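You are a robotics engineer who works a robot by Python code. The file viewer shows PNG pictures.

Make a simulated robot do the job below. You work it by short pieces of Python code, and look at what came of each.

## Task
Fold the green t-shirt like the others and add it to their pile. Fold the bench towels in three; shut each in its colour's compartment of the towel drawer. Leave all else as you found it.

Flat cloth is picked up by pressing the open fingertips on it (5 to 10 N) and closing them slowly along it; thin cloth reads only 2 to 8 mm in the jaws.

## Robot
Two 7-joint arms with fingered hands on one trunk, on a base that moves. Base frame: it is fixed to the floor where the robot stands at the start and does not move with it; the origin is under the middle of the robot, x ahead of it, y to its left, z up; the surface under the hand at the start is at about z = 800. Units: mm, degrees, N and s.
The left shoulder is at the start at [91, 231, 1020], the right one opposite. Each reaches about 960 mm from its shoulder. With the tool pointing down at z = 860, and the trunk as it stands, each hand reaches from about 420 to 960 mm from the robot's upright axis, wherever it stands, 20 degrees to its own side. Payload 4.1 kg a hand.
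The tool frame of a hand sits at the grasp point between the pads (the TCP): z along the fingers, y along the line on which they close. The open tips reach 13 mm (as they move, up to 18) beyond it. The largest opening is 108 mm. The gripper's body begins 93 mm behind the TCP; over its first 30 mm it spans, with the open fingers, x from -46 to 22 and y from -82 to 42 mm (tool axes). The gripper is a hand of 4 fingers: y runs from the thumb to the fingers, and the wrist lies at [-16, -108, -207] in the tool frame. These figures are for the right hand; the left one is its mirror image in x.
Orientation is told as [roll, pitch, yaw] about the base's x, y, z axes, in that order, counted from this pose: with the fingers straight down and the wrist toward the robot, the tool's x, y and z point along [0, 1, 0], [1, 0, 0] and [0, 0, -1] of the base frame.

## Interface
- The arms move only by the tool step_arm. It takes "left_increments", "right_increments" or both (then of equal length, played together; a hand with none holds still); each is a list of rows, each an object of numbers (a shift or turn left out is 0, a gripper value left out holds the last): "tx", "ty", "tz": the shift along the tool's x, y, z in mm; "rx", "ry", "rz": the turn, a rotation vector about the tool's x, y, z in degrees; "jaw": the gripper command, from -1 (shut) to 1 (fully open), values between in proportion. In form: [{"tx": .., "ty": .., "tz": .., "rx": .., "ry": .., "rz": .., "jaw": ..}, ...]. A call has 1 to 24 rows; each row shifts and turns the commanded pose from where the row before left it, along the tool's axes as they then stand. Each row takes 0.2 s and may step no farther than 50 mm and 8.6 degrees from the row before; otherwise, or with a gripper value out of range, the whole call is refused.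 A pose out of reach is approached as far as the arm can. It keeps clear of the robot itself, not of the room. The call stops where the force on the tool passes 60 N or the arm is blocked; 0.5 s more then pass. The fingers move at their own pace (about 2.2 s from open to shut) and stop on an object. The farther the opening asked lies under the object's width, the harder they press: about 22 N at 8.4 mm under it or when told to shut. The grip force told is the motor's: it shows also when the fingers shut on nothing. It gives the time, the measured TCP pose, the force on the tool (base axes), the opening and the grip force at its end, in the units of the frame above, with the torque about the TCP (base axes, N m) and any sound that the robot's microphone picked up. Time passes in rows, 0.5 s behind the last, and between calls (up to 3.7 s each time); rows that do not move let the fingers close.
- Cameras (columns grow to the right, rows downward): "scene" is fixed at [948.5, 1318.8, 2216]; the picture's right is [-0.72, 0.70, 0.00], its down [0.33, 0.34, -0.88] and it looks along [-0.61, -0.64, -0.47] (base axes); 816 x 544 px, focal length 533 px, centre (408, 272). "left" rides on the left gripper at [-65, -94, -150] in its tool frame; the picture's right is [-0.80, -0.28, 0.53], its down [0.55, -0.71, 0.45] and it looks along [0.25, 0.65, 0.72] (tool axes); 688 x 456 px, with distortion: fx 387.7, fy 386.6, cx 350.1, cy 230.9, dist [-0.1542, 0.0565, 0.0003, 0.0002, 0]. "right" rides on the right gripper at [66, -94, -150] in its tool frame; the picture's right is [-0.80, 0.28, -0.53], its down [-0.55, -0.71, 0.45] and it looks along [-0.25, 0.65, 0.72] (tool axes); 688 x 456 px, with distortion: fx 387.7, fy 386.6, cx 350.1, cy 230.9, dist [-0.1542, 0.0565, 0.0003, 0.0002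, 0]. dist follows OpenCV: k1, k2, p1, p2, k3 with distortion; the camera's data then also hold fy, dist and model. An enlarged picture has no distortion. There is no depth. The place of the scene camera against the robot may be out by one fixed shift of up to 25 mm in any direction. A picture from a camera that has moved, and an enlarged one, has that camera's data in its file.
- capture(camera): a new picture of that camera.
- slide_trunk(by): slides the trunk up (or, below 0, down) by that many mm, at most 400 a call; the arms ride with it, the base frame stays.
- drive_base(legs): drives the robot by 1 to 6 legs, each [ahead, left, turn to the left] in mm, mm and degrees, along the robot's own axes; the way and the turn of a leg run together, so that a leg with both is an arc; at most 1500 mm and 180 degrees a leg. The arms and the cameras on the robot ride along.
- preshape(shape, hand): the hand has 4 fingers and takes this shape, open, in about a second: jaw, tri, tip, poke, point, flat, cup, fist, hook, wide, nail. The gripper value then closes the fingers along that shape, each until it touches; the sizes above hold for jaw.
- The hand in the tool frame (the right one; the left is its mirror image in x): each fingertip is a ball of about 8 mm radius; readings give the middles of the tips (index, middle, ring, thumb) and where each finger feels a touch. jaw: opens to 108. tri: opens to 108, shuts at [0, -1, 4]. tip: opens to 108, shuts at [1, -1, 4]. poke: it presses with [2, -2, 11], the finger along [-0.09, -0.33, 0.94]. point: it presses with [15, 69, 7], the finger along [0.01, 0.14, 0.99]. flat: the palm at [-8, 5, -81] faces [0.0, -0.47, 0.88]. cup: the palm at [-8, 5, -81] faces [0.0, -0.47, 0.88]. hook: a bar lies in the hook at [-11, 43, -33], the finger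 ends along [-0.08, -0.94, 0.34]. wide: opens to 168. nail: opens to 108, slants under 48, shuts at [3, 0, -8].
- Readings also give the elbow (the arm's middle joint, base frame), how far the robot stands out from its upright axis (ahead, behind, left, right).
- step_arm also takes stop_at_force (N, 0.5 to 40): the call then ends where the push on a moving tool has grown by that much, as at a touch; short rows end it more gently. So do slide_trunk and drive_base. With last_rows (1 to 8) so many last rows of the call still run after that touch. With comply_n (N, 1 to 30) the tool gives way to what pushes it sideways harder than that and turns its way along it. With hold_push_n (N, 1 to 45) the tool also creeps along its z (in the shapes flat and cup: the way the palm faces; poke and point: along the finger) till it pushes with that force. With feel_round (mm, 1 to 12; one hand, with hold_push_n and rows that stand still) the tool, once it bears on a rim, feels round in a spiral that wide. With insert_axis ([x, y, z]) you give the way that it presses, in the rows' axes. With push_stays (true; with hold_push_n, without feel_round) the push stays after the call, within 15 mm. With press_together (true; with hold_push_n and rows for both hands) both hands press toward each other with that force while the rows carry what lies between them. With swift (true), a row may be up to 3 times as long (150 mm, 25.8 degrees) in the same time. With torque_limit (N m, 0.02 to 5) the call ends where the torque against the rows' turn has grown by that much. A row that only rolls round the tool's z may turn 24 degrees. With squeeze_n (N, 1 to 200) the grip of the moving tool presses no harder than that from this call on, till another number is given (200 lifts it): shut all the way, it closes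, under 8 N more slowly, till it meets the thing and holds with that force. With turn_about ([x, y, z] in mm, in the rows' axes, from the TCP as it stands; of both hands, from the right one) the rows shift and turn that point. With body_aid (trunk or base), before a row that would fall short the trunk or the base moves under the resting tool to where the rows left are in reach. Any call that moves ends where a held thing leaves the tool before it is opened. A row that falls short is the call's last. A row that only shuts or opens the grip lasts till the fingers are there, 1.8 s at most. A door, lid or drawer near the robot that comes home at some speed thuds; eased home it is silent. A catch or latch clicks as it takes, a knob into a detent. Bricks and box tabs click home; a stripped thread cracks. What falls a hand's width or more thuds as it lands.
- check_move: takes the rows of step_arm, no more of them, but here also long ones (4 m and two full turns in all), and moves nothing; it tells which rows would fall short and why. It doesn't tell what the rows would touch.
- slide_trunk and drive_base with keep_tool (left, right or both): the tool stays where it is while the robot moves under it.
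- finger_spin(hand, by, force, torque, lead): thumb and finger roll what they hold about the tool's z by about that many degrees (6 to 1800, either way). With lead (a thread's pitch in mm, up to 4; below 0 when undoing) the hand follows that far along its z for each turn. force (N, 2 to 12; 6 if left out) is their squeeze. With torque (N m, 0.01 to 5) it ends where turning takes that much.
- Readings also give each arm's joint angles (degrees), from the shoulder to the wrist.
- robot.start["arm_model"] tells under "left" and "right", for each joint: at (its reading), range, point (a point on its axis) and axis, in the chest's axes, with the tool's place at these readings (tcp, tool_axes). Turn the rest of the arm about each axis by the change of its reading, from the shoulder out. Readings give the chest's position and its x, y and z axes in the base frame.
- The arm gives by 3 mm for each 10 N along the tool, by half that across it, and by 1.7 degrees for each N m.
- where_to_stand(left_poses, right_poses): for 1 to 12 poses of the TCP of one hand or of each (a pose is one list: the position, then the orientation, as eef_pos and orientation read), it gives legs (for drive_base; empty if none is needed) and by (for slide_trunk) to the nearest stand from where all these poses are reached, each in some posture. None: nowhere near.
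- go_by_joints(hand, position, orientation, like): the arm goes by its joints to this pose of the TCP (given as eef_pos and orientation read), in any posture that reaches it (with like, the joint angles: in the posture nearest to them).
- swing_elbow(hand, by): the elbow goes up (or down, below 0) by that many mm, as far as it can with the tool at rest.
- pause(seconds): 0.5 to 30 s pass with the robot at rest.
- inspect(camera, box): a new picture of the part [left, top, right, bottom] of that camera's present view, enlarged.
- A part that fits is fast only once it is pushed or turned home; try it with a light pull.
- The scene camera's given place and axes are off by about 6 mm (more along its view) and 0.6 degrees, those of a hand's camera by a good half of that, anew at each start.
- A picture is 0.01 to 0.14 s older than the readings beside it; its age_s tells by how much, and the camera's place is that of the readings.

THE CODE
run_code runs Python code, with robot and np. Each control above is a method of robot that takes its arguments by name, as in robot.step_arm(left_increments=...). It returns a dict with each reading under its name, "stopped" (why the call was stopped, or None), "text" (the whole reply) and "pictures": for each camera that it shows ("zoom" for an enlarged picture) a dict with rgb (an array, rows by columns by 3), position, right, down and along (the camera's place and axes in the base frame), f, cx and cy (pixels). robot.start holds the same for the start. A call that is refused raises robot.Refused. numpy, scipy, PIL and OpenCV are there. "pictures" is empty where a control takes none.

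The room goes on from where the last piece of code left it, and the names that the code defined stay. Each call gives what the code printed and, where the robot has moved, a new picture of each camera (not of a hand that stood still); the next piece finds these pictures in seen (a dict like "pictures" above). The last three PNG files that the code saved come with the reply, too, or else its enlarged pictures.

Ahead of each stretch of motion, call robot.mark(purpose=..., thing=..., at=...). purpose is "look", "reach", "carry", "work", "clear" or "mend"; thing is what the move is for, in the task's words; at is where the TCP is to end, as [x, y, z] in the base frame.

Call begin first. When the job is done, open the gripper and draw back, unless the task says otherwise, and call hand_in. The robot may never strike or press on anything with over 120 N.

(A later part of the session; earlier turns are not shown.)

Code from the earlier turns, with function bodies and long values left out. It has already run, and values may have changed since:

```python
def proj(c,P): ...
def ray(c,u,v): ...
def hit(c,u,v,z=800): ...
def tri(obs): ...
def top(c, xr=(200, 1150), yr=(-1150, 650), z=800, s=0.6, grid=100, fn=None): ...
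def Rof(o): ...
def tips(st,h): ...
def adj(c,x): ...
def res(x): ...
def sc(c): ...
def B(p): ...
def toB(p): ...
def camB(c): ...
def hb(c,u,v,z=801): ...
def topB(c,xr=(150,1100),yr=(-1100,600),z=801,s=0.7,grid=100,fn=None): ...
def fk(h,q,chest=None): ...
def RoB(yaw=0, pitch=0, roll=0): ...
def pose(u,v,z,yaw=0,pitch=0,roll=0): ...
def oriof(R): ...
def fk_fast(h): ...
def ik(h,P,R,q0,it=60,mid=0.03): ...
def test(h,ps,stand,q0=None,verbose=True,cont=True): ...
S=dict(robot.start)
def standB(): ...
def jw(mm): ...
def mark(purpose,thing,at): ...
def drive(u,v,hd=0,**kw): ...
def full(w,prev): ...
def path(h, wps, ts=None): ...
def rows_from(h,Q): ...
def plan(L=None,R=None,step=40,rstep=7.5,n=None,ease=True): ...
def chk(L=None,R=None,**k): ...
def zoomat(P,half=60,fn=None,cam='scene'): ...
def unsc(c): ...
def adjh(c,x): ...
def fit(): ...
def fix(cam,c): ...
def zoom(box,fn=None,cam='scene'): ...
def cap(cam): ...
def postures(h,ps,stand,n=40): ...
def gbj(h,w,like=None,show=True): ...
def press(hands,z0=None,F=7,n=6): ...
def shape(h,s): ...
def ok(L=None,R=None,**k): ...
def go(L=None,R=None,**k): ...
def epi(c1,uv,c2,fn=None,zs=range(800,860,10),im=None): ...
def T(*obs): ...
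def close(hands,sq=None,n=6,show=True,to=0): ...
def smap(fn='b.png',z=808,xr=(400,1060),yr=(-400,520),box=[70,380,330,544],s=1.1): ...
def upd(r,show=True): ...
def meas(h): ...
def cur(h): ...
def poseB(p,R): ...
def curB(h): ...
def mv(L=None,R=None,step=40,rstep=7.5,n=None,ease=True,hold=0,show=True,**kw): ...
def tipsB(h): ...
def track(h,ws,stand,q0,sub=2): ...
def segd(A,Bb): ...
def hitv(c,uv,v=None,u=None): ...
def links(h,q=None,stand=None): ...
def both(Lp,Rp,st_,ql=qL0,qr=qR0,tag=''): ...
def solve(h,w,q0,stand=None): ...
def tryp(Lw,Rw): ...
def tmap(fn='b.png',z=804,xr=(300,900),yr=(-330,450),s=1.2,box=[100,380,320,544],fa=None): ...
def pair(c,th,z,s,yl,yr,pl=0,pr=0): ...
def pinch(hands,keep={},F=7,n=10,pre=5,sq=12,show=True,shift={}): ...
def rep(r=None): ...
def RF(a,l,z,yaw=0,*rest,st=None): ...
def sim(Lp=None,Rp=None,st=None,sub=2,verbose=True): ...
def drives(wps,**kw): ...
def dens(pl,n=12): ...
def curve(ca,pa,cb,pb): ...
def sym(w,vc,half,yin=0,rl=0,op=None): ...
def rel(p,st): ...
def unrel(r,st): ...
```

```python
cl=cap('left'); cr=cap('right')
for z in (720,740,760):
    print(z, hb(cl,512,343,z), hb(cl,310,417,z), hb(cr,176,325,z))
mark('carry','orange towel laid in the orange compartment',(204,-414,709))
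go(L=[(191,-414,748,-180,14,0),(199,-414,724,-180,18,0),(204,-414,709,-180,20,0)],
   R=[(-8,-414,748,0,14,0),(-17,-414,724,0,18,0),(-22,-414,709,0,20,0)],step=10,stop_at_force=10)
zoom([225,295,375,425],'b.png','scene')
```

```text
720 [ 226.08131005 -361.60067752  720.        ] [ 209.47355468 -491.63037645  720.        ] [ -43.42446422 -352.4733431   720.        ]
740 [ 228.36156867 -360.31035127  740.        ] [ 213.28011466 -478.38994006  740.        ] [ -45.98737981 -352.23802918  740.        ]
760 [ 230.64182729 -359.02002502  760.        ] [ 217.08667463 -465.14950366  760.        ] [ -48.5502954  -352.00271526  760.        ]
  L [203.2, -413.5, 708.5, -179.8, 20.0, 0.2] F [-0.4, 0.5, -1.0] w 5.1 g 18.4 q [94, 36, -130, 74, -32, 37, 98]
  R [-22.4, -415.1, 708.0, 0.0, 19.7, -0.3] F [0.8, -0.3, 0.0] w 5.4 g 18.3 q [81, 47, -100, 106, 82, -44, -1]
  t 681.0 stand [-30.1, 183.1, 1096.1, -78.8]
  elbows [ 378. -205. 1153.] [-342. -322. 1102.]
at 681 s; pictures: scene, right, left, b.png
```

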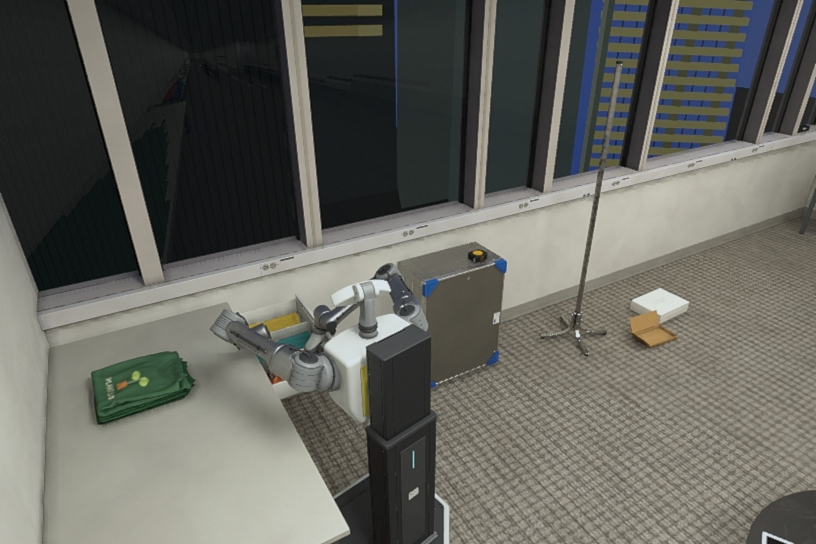

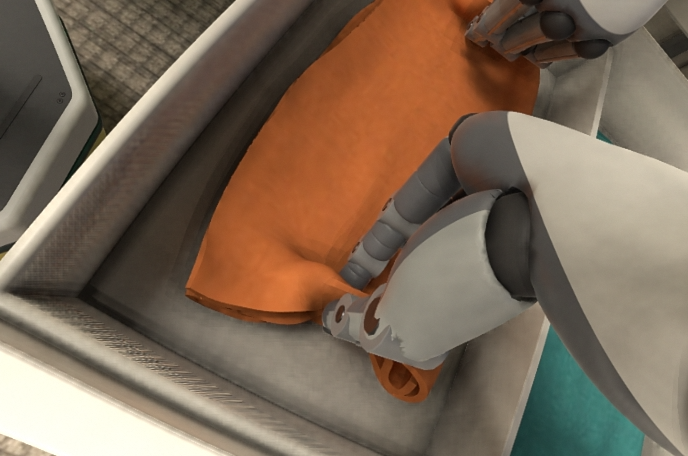

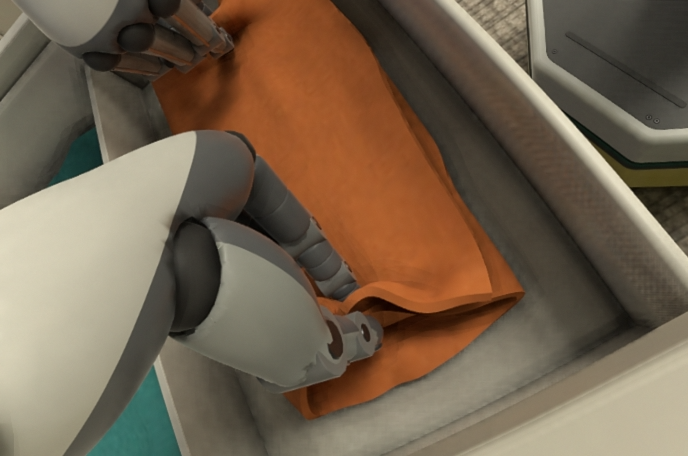

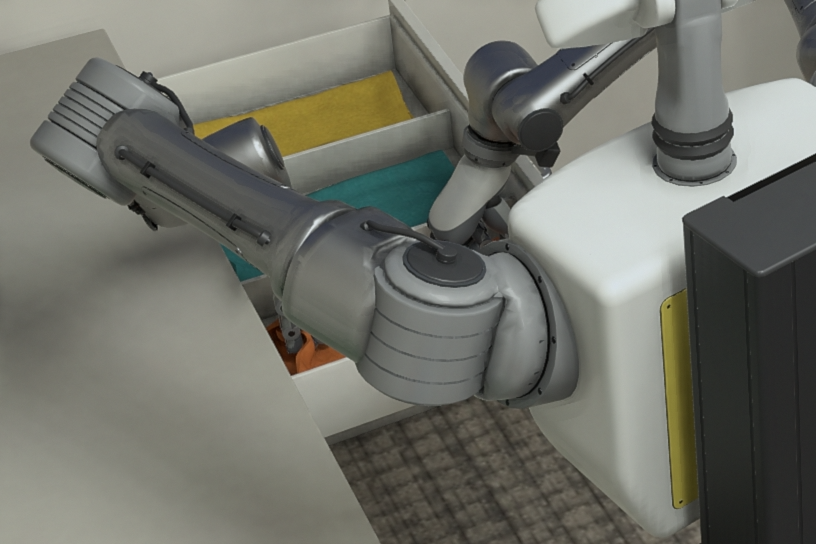

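```python
mark('clear','orange towel',(204,-414,870))
go(L=[(205,-414,706,-180,20,0,14),(206,-414,705,-180,20,0,34)],
   R=[(-23,-414,706,0,20,0,14),(-24,-414,705,0,20,0,34)],n=5,ease=False)
go(L=[(203,-414,735,-180,18,0,36),(196,-414,870,-180,12,0,36)],
   R=[(-21,-414,735,0,18,0,36),(-14,-414,870,0,12,0,36)],step=22)
zoom([225,295,375,425],'b.png','scene')
```

```text
L [204.2, -414.9, 704.1, -179.8, 20.0, 0.2] F [0.2, 0.4, 1.5] w 37.0 g 0.0 q [94, 36, -130, 74, -32, 38, 97]
  R [-23.9, -413.3, 705.2, 0.0, 19.7, -0.4] F [-0.9, 0.3, 1.4] w 36.6 g 0.1 q [81, 47, -100, 106, 81, -44, -1]
  t 683.1 stand [-30.1, 183.1, 1096.2, -78.8]
  elbows [ 380. -208. 1149.] [-345. -321. 1100.]
  L [195.1, -413.7, 870.9, 180.0, 11.9, 0.2] F [0.5, -0.3, 0.2] w 34.5 g 0.2 q [105, 47, -123, 81, -27, 49, 97]
  R [-14.8, -413.7, 869.8, 0.0, 12.3, 0.2] F [0.4, -0.1, -0.1] w 35.2 g 0.0 q [92, 57, -90, 115, 99, -49, -6]
  t 685.5 stand [-30.1, 183.1, 1093.4, -78.8]
  elbows [ 419. -165. 1239.] [-385. -298. 1190.]
at 686 s; pictures: scene, right, left, b.png
```

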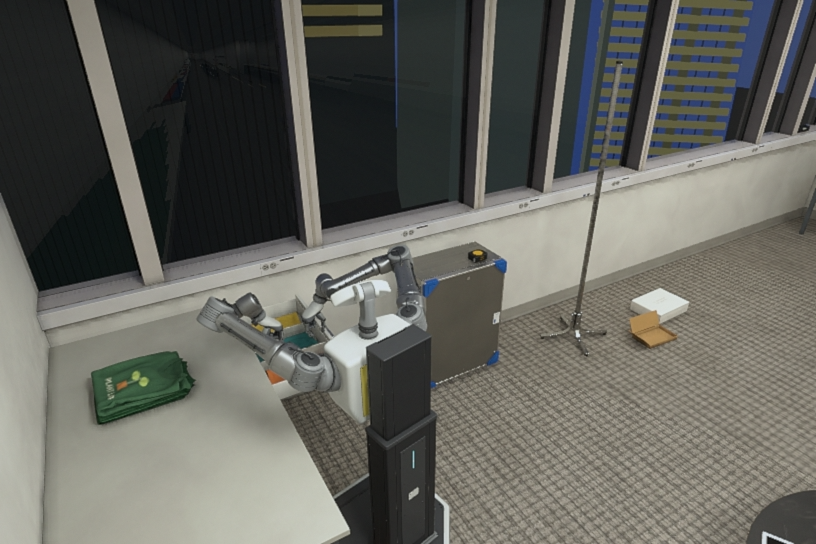

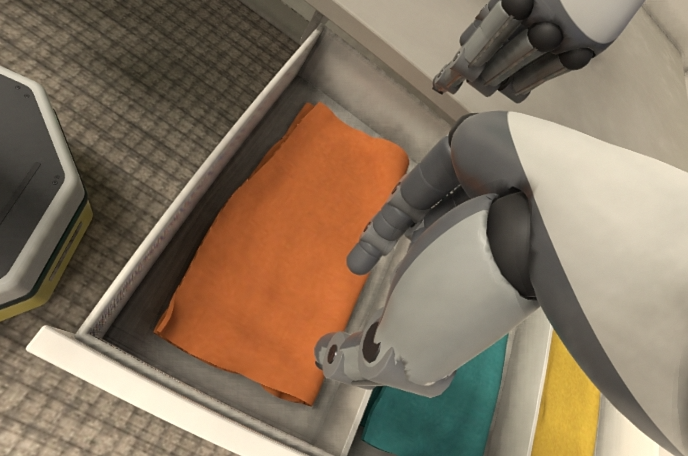

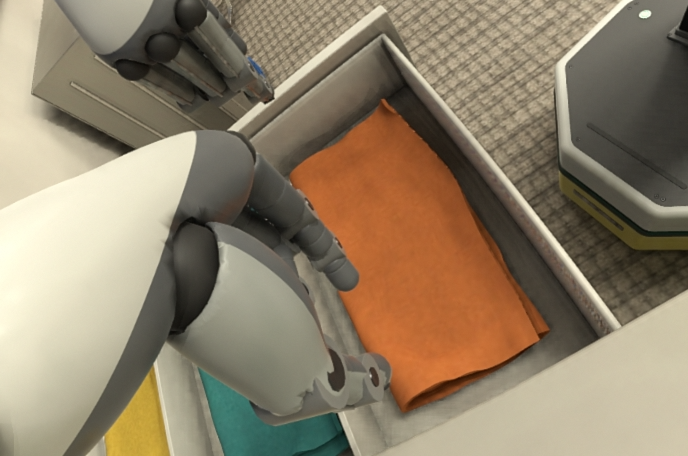

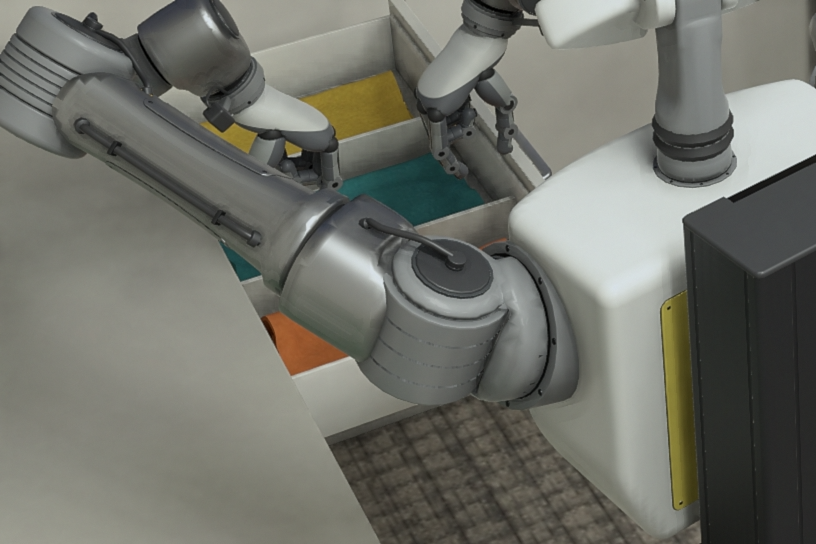

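```python
cl=cap('left'); cr=cap('right')
im1=topB(cl,xr=(-120,300),yr=(-560,-280),z=688,s=1.8,grid=50,fn='a.png')
im2=topB(cr,xr=(-120,300),yr=(-560,-280),z=688,s=1.8,grid=50,fn='b.png')
zoom([270,80,600,430],'c.png','left')
```

```text
at 686 s; pictures: a.png, b.png, c.png
```

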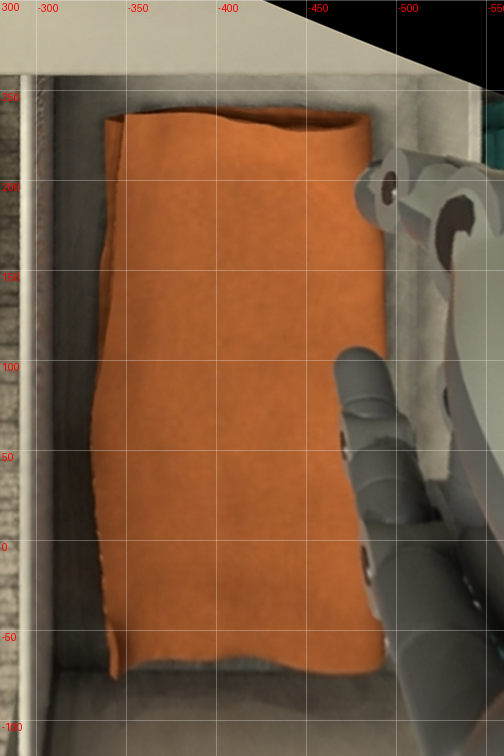

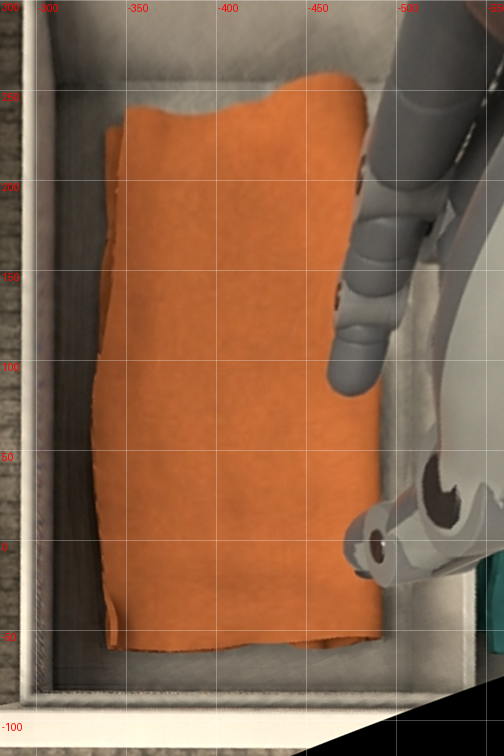

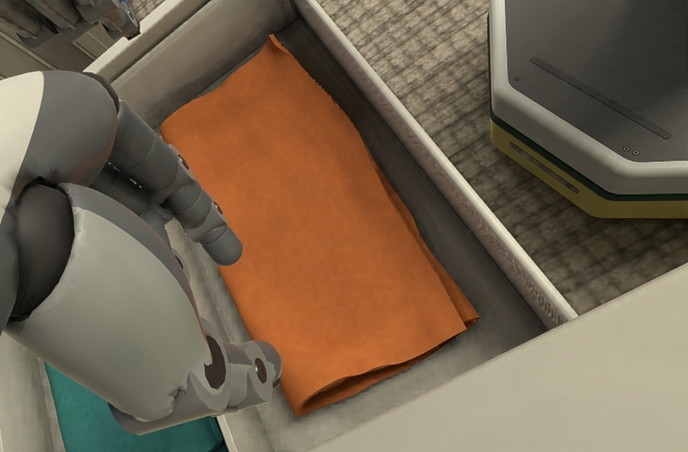

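```python
for v,yaw,p in [(-560,-25,-60),(-520,-20,-60),(-590,-30,-62)]:
    print('---',v,yaw,p)
    Rp=[(-100,-440,872,-8,-12,0,20),(-170,v+40,830,yaw+5,-42,0,0),(-165,v,765,yaw,p+4,0,0),(-125,v,752,yaw,p,0,0),(0,v,752,yaw,p),(120,v,752,yaw,p),(243,v,752,yaw,p)]
    sim(None,Rp)
print('left')
for Lp in ([(230,-380,950,-165,5,0),(330,-300,1020,-135,-10,0)],[(230,-380,950,-165,5,0),(350,-330,1020,-120,-15,0)]):
    sim(Lp,None)
```

```text
--- -560 -25 -60
right err [0.0, 0.0, 0.0, 0.0, 0.0, 0.0, 0.0, 0.0, 0.0, 0.0, 0.0, 0.0, 0.0, 0.0, 0.0] elbow z [1187.0, 1169.0, 1150.0, 1089.0, 1001.0, 942.0, 889.0, 874.0, 860.0, 850.0, 842.0, 837.0, 836.0, 838.0, 847.0] 
 [[  91.   57.  -90.  112.  100.  -49.   -8.]
 [  75.   75.  -79.  116.  114.  -31.  -30.]
 [  36.   69.  -39.   92.  150.  -34.  -79.]
 [  27.   50.  -24.   73.  153.  -45.  -97.]
 [  27.   43.  -21.   71.  151.  -46. -100.]
 [  32.   35.  -27.   74.  145.  -33.  -99.]
 [  38.   24.  -31.   70.  140.  -26.  -99.]
 [  45.    9.  -29.   55.  135.  -25. -103.]]
--- -520 -20 -60
right err [0.0, 0.0, 0.0, 0.0, 0.0, 0.0, 0.0, 0.0, 0.0, 0.0, 0.0, 0.0, 0.0, 0.0, 0.0] elbow z [1187.0, 1169.0, 1150.0, 1091.0, 1008.0, 950.0, 897.0, 881.0, 865.0, 854.0, 845.0, 839.0, 835.0, 835.0, 839.0] 
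 [[  91.   57.  -90.  112.  100.  -49.   -8.]
 [  75.   75.  -79.  116.  114.  -31.  -30.]
 [  34.   71.  -39.   96.  154.  -37.  -83.]
 [  25.   53.  -26.   77.  157.  -48.  -99.]
 [  25.   46.  -24.   75.  155.  -48. -101.]
 [  30.   38.  -30.   79.  149.  -35.  -99.]
 [  36.   27.  -35.   76.  143.  -27.  -99.]
 [  43.   13.  -35.   63.  138.  -24. -101.]]
--- -590 -30 -62
right err [0.0, 0.0, 0.0, 0.0, 0.0, 0.0, 0.0, 0.0, 0.0, 0.0, 0.0, 0.0, 0.0, 0.0, 0.0] elbow z [1187.0, 1169.0, 1150.0, 1088.0, 996.0, 929.0, 873.0, 859.0, 846.0, 837.0, 830.0, 827.0, 827.0, 833.0, 851.0] 
 [[  91.   57.  -90.  112.  100.  -49.   -8.]
 [  75.   75.  -79.  116.  114.  -31.  -30.]
 [  37.   67.  -40.   91.  147.  -29.  -75.]
 [  28.   46.  -19.   70.  149.  -43.  -97.]
 [  28.   39.  -16.   67.  147.  -45. -101.]
 [  32.   30.  -22.   70.  142.  -33. -100.]
 [  38.   19.  -25.   65.  137.  -26. -102.]
 [  47.    4.  -18.   47.  132.  -28. -110.]]
left
left err [0.0, 0.0, 0.0, 0.0, 0.0] elbow z [1232.0, 1256.0, 1276.0, 1283.0, 1274.0] 
 [[ 104.   46. -122.   79.  -27.   50.   97.]
 [ 110.   61. -122.   91.  -26.   46.  108.]
 [ 119.   92. -128.  111.  -32.   32.  126.]]
left err [0.0, 0.0, 0.0, 0.0, 0.0] elbow z [1232.0, 1256.0, 1276.0, 1281.0, 1282.0] 
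 [[ 104.   46. -122.   79.  -27.   50.   97.]
 [ 110.   61. -122.   91.  -26.   46.  108.]
 [ 125.   92. -136.  112.  -37.   18.  139.]]
at 686 s; pictures: none, as the robot has not moved
```

```python
mark('reach','towel drawer front',(-125,-520,752))
Lp=[(220,-390,935,-170,7,0,50),(270,-335,990,-152,0,0,70),(295,-305,1005,-143,-4,0,80),(305,-290,1010,-140,-5,0,85)]
Rp=[(-100,-440,872,-8,-12,0,20),(-170,-480,830,-15,-42,0,0),(-168,-520,768,-20,-56,0,0),(-135,-520,752,-20,-60,0,0)]
go(L=Lp,R=Rp,step=30,rstep=6)
print(tipsB('right'))
zoom([225,295,375,425],'b.png','scene')
```

```text
L [304.8, -288.3, 1010.6, -140.0, -5.2, 0.3] F [0.6, -0.5, -0.6] w 86.6 g 0.0 q [117, 90, -123, 113, -40, 36, 133]
  R [-135.7, -520.4, 750.1, -19.8, -60.0, -0.4] F [-0.6, -1.1, -0.2] w 0.0 g 17.7 q [20, 41, -12, 79, 140, -52, -92]
  t 689.2 stand [-30.1, 183.1, 1093.6, -78.8]
  elbows [ 562.   74. 1275.] [-451. -130.  831.]
[[-128.6 -520.7  752.1]
 [-190.  -509.8  776.8]
 [-203.8 -524.4  779. ]
 [-136.1 -519.3  742. ]]
at 689 s; pictures: scene, right, left, b.png
```

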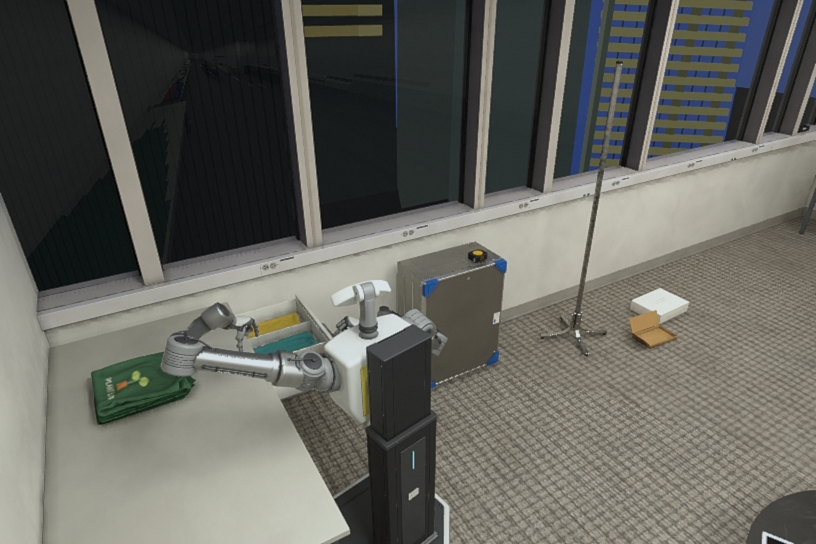

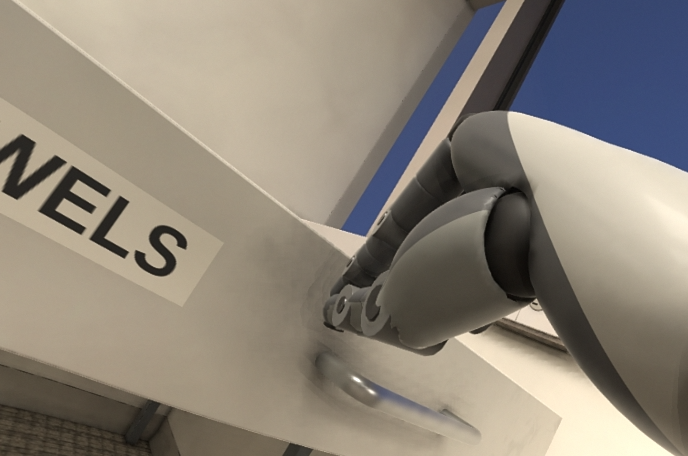

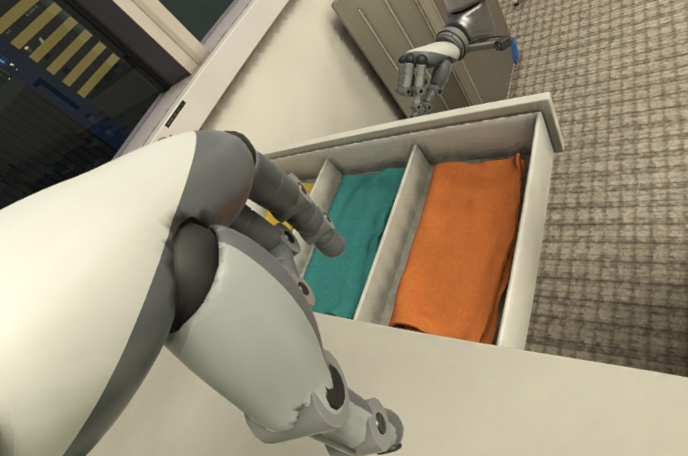

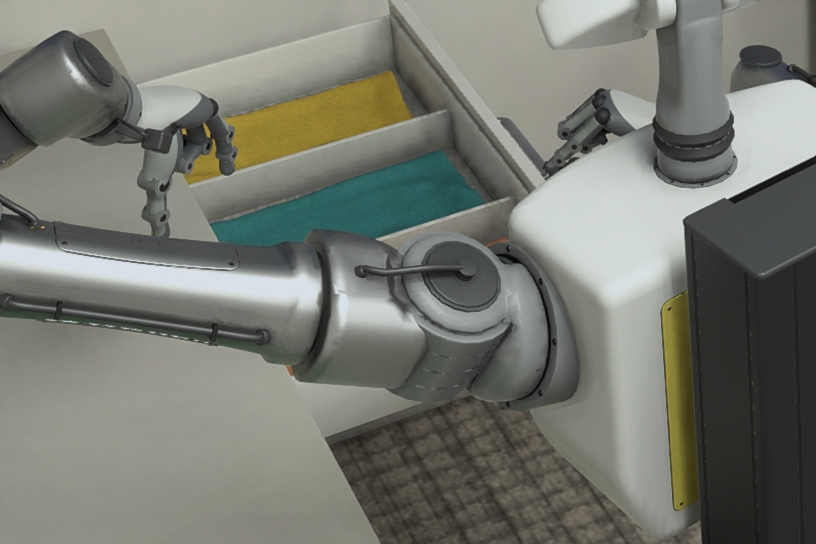

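```python
mark('work','shut the towel drawer',(240,-520,752))
go(R=[(-100,-520,752,-20,-60,0,0),(200,-520,752,-20,-60,0,0)],step=18)
print(S['text'][-400:])
zoom([225,295,375,425],'b.png','scene')
```

```text
L [304.6, -288.5, 1009.3, -140.1, -5.2, 0.2] F [0.6, -0.3, -0.1] w 86.6 g 0.0 q [117, 90, -123, 113, -40, 36, 133]
  R [200.1, -520.0, 749.6, -19.6, -59.9, -0.5] F [-2.0, 0.2, -0.3] w 0.0 g 17.9 q [38, 16, -32, 73, 126, -24, -91]
  t 694.1 stand [-30.0, 183.2, 1094.4, -78.8]
  elbows [ 561.   77. 1279.] [-257. -209.  821.]
.9, 126.3, -24.2, -90.6]
right_elbow: [-299.6, -141.3, 821.1]
right joints allow a turn about the tool's z of: [60.0, -360.0]
trunk travel left (down, up): [-601.0, 339.0]
robot x, y, heading: [14.9, 185.0, -92.7]
stands out: [766.0, 289.0, 643.0, 382.0]
chest position: [18.0, 179.8, 1094.4]
chest axes: [[-0.0471, -0.9989, -0.0039], [0.9989, -0.0471, -0.001], [0.0008, -0.004, 1.0]]
stops so far: 1
at 694 s; pictures: scene, right, b.png
```

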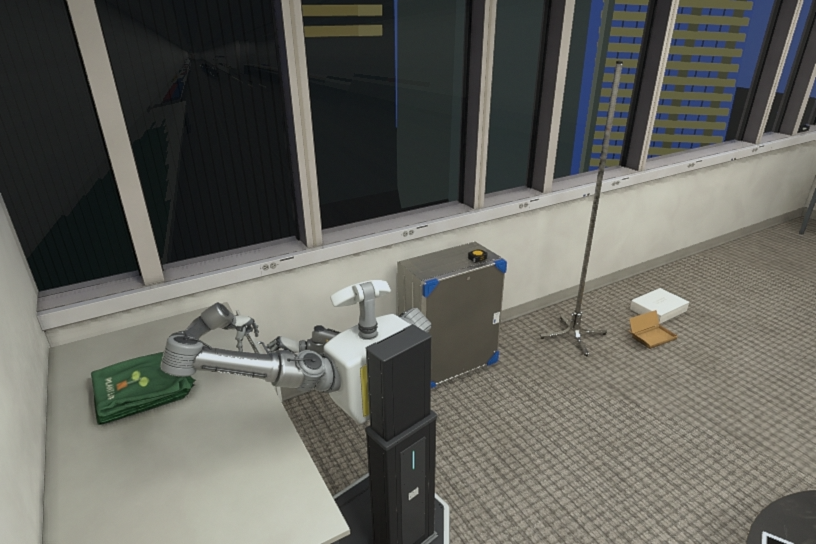

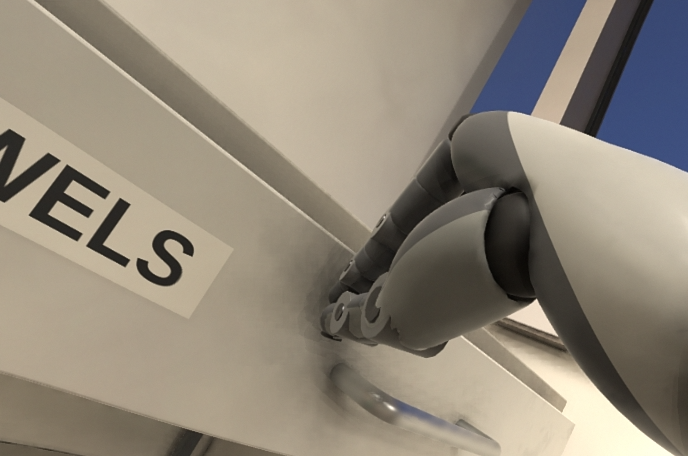

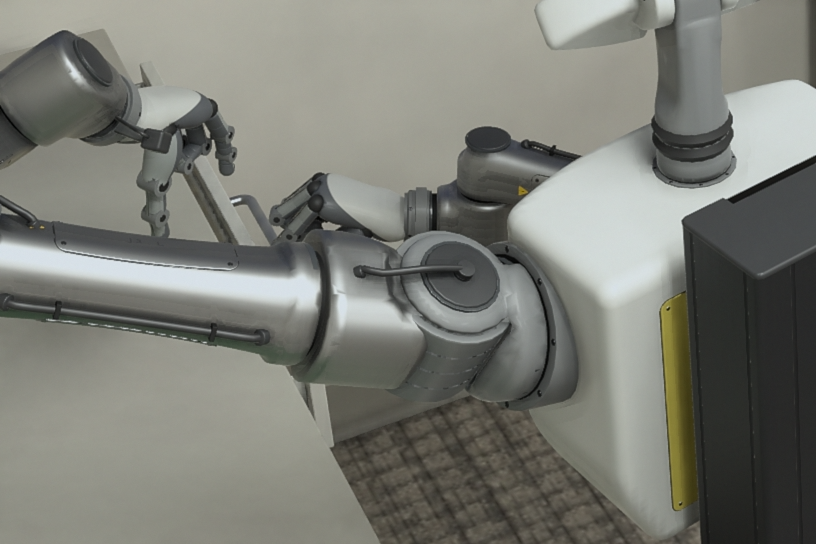

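```python
mark('work','shut the towel drawer',(243,-520,752))
go(R=[(254,-520,752,-20,-60,0,0)],step=4,ease=False,stop_at_force=8)
print(S['stopped']); print(S['text'][-500:])
print(tipsB('right')[[0,3]])
zoom([225,295,375,425],'b.png','scene')
```

```text
STOPPED: stopped in row 14 (right hand): the force on the tool changed by as much as was asked; the commanded pose now lies on the row's line, as far along as the tool got
  | right_touch: [[4.5, 1.1, 8.3], -, -, -]
  | heard: thud
  L [304.5, -288.4, 1009.4, -140.1, -5.2, 0.2] F [-0.3, 0.0, -0.1] w 86.6 g 0.1 q [117, 90, -123, 113, -40, 36, 133]
  R [241.2, -520.4, 753.0, -19.8, -59.9, -0.2] F [-5.0, -1.9, 1.3] w 0.0 g 18.1 q [40, 11, -30, 68, 124, -24, -91]
  t 698.1 stand [-30.0, 183.1, 1094.5, -78.8]
  elbows [ 561.   77. 1279.] [-218. -210.  819.]
stopped in row 14 (right hand): the force on the tool changed by as much as was asked; the commanded pose now lies on the row's line, as far along as the tool got
allow a turn about the tool's z of: [70.0, -360.0]
trunk travel left (down, up): [-601.0, 339.0]
robot x, y, heading: [14.9, 184.9, -92.7]
stands out: [776.0, 289.0, 643.0, 343.0]
chest position: [17.7, 179.8, 1094.5]
chest axes: [[-0.047, -0.9989, -0.0039], [0.9989, -0.047, -0.0007], [0.0005, -0.0039, 1.0]]
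heard: thud
stops so far: 1
stopped in row 14 (right hand): the force on the tool changed by as much as was asked; the commanded pose now lies on the row's line, as far along as the tool got
[[ 243.4 -519.8  752. ]
 [ 240.  -520.2  740.2]]
at 698 s; pictures: scene, right, b.png
```

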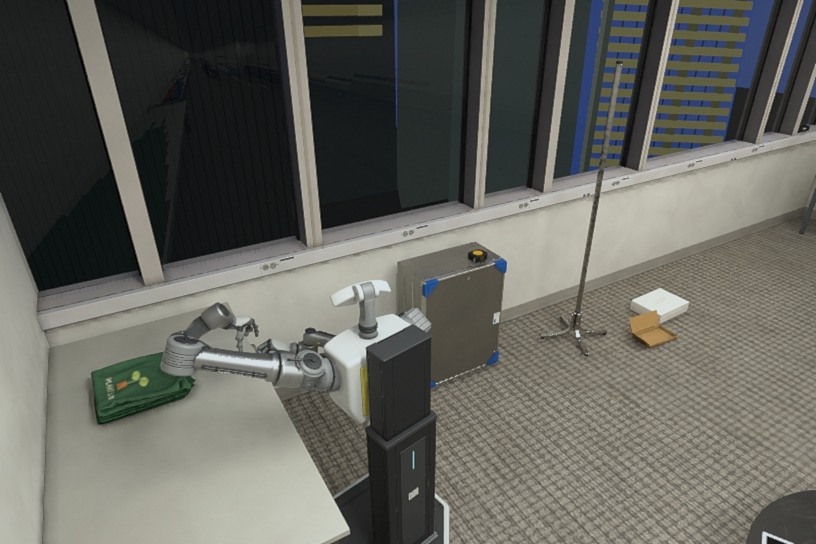

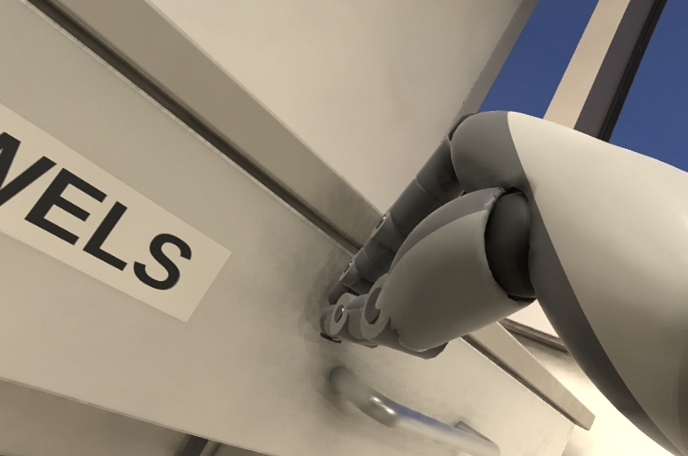

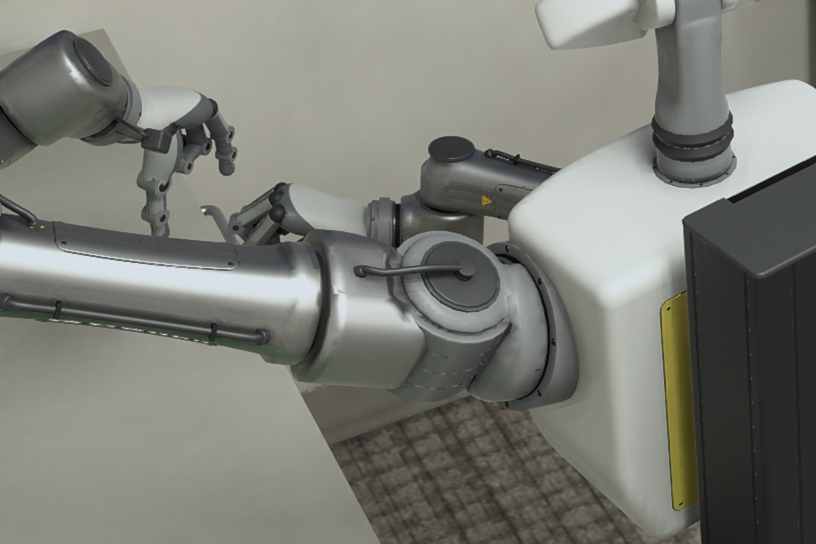

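```python
Rp=[(190,-515,756,-20,-60,0,10),(90,-490,790,-20,-54,0,60),(-10,-450,860,-22,-44,0,100)]
sim(None,Rp)
mark('clear','towel drawer',(-10,-450,860))
go(R=Rp,step=30,rstep=6,hold=3)
print(S['text'][-300:])
zoom([60,280,360,480],'b.png','scene')
```

```text
right err [0.0, 0.0, 0.0, 0.0, 0.0, 0.0, 0.0] elbow z [825.0, 819.0, 815.0, 836.0, 873.0, 973.0, 1066.0] 
 [[ 40.  10. -29.  66. 123. -26. -92.]
 [ 36.  16. -30.  74. 124. -25. -88.]
 [ 37.  39. -44.  96. 123. -11. -68.]
 [ 58.  68. -72. 118. 134.   7. -55.]]
  L [304.7, -288.9, 1008.7, -140.1, -5.2, 0.2] F [0.5, -0.3, 0.0] w 86.6 g 0.1 q [117, 90, -123, 113, -40, 36, 133]
  R [-9.4, -448.9, 856.5, -22.2, -44.3, 0.1] F [-0.3, -0.9, -0.6] w 82.1 g 0.1 q [57, 69, -70, 119, 139, 7, -61]
  t 702.3 stand [-30.1, 183.1, 1094.6, -78.8]
  elbows [ 561.   77. 1279.] [-502. -228. 1060.]
's z of: [40.0, -360.0]
trunk travel left (down, up): [-601.0, 339.0]
robot x, y, heading: [14.8, 185.0, -92.7]
stands out: [663.0, 289.0, 642.0, 616.0]
chest position: [15.7, 181.0, 1094.6]
chest axes: [[-0.0471, -0.9989, -0.0036], [0.9989, -0.0471, -0.0002], [0.0001, -0.0036, 1.0]]
stops so far: 1
at 702 s; pictures: scene, right, b.png
```

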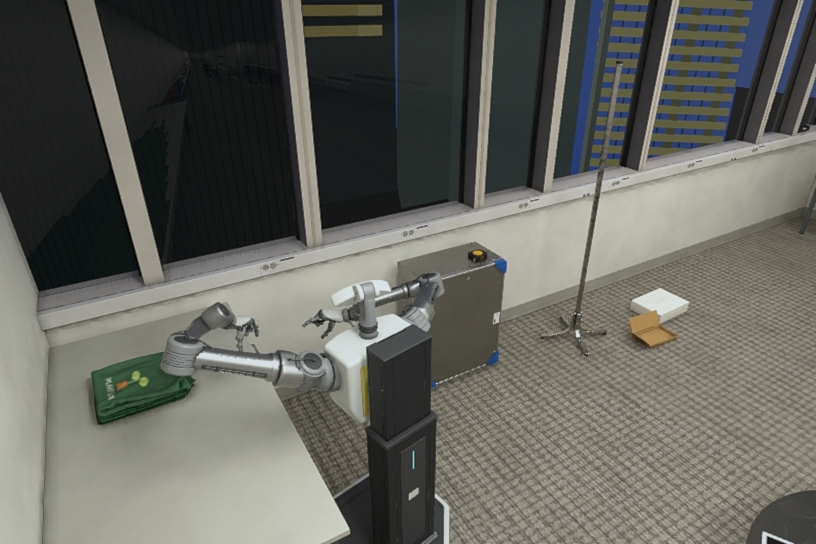

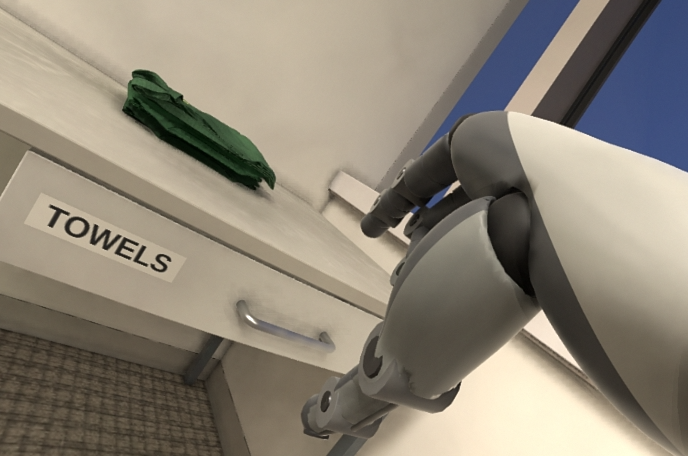

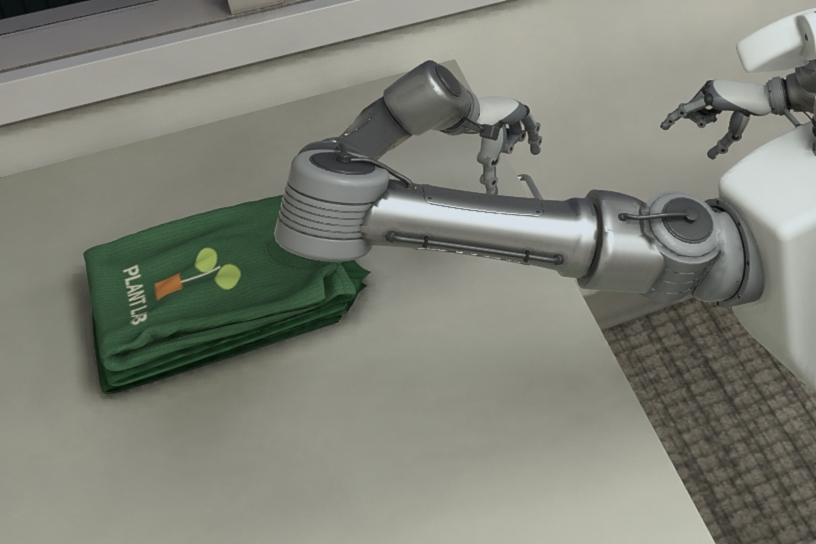

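```python
cr=cap('right'); cs=cap('scene')
z1=zoom([0,110,400,400],'a.png','right')
z2=zoom([235,325,285,365],'b.png','scene')
print(hb(cr,28,150,782))
print('handle', hb(cr,250,320,713), hb(cr,326,347,713))
print('front bottom', hb(cr,0,261,673), hb(cr,226,337,673))
```

```text
[ 223.53716752 -291.02054373  782.        ]
handle [ 221.09003161 -553.30092649  713.        ] [ 217.84521434 -673.75615044  713.        ]
front bottom [ 239.11248056 -310.51045955  673.        ] [ 237.38656358 -548.7909589   673.        ]
at 702 s; pictures: a.png, b.png
```

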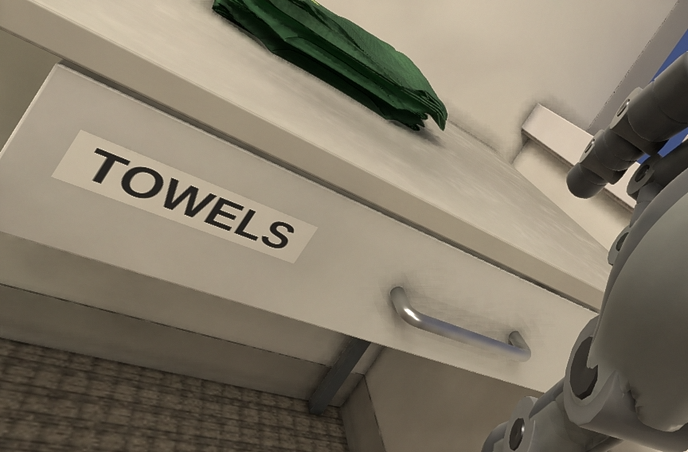

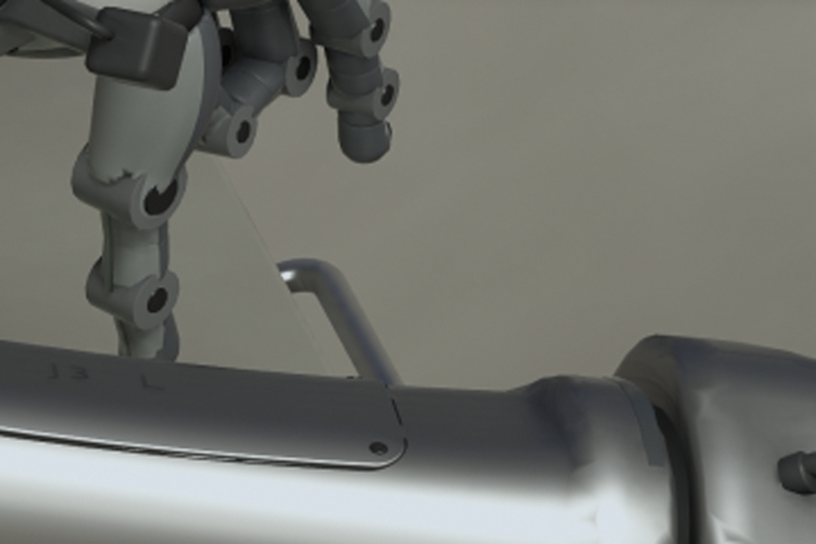

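Request:
hand_in()

```text
Handed in.
```

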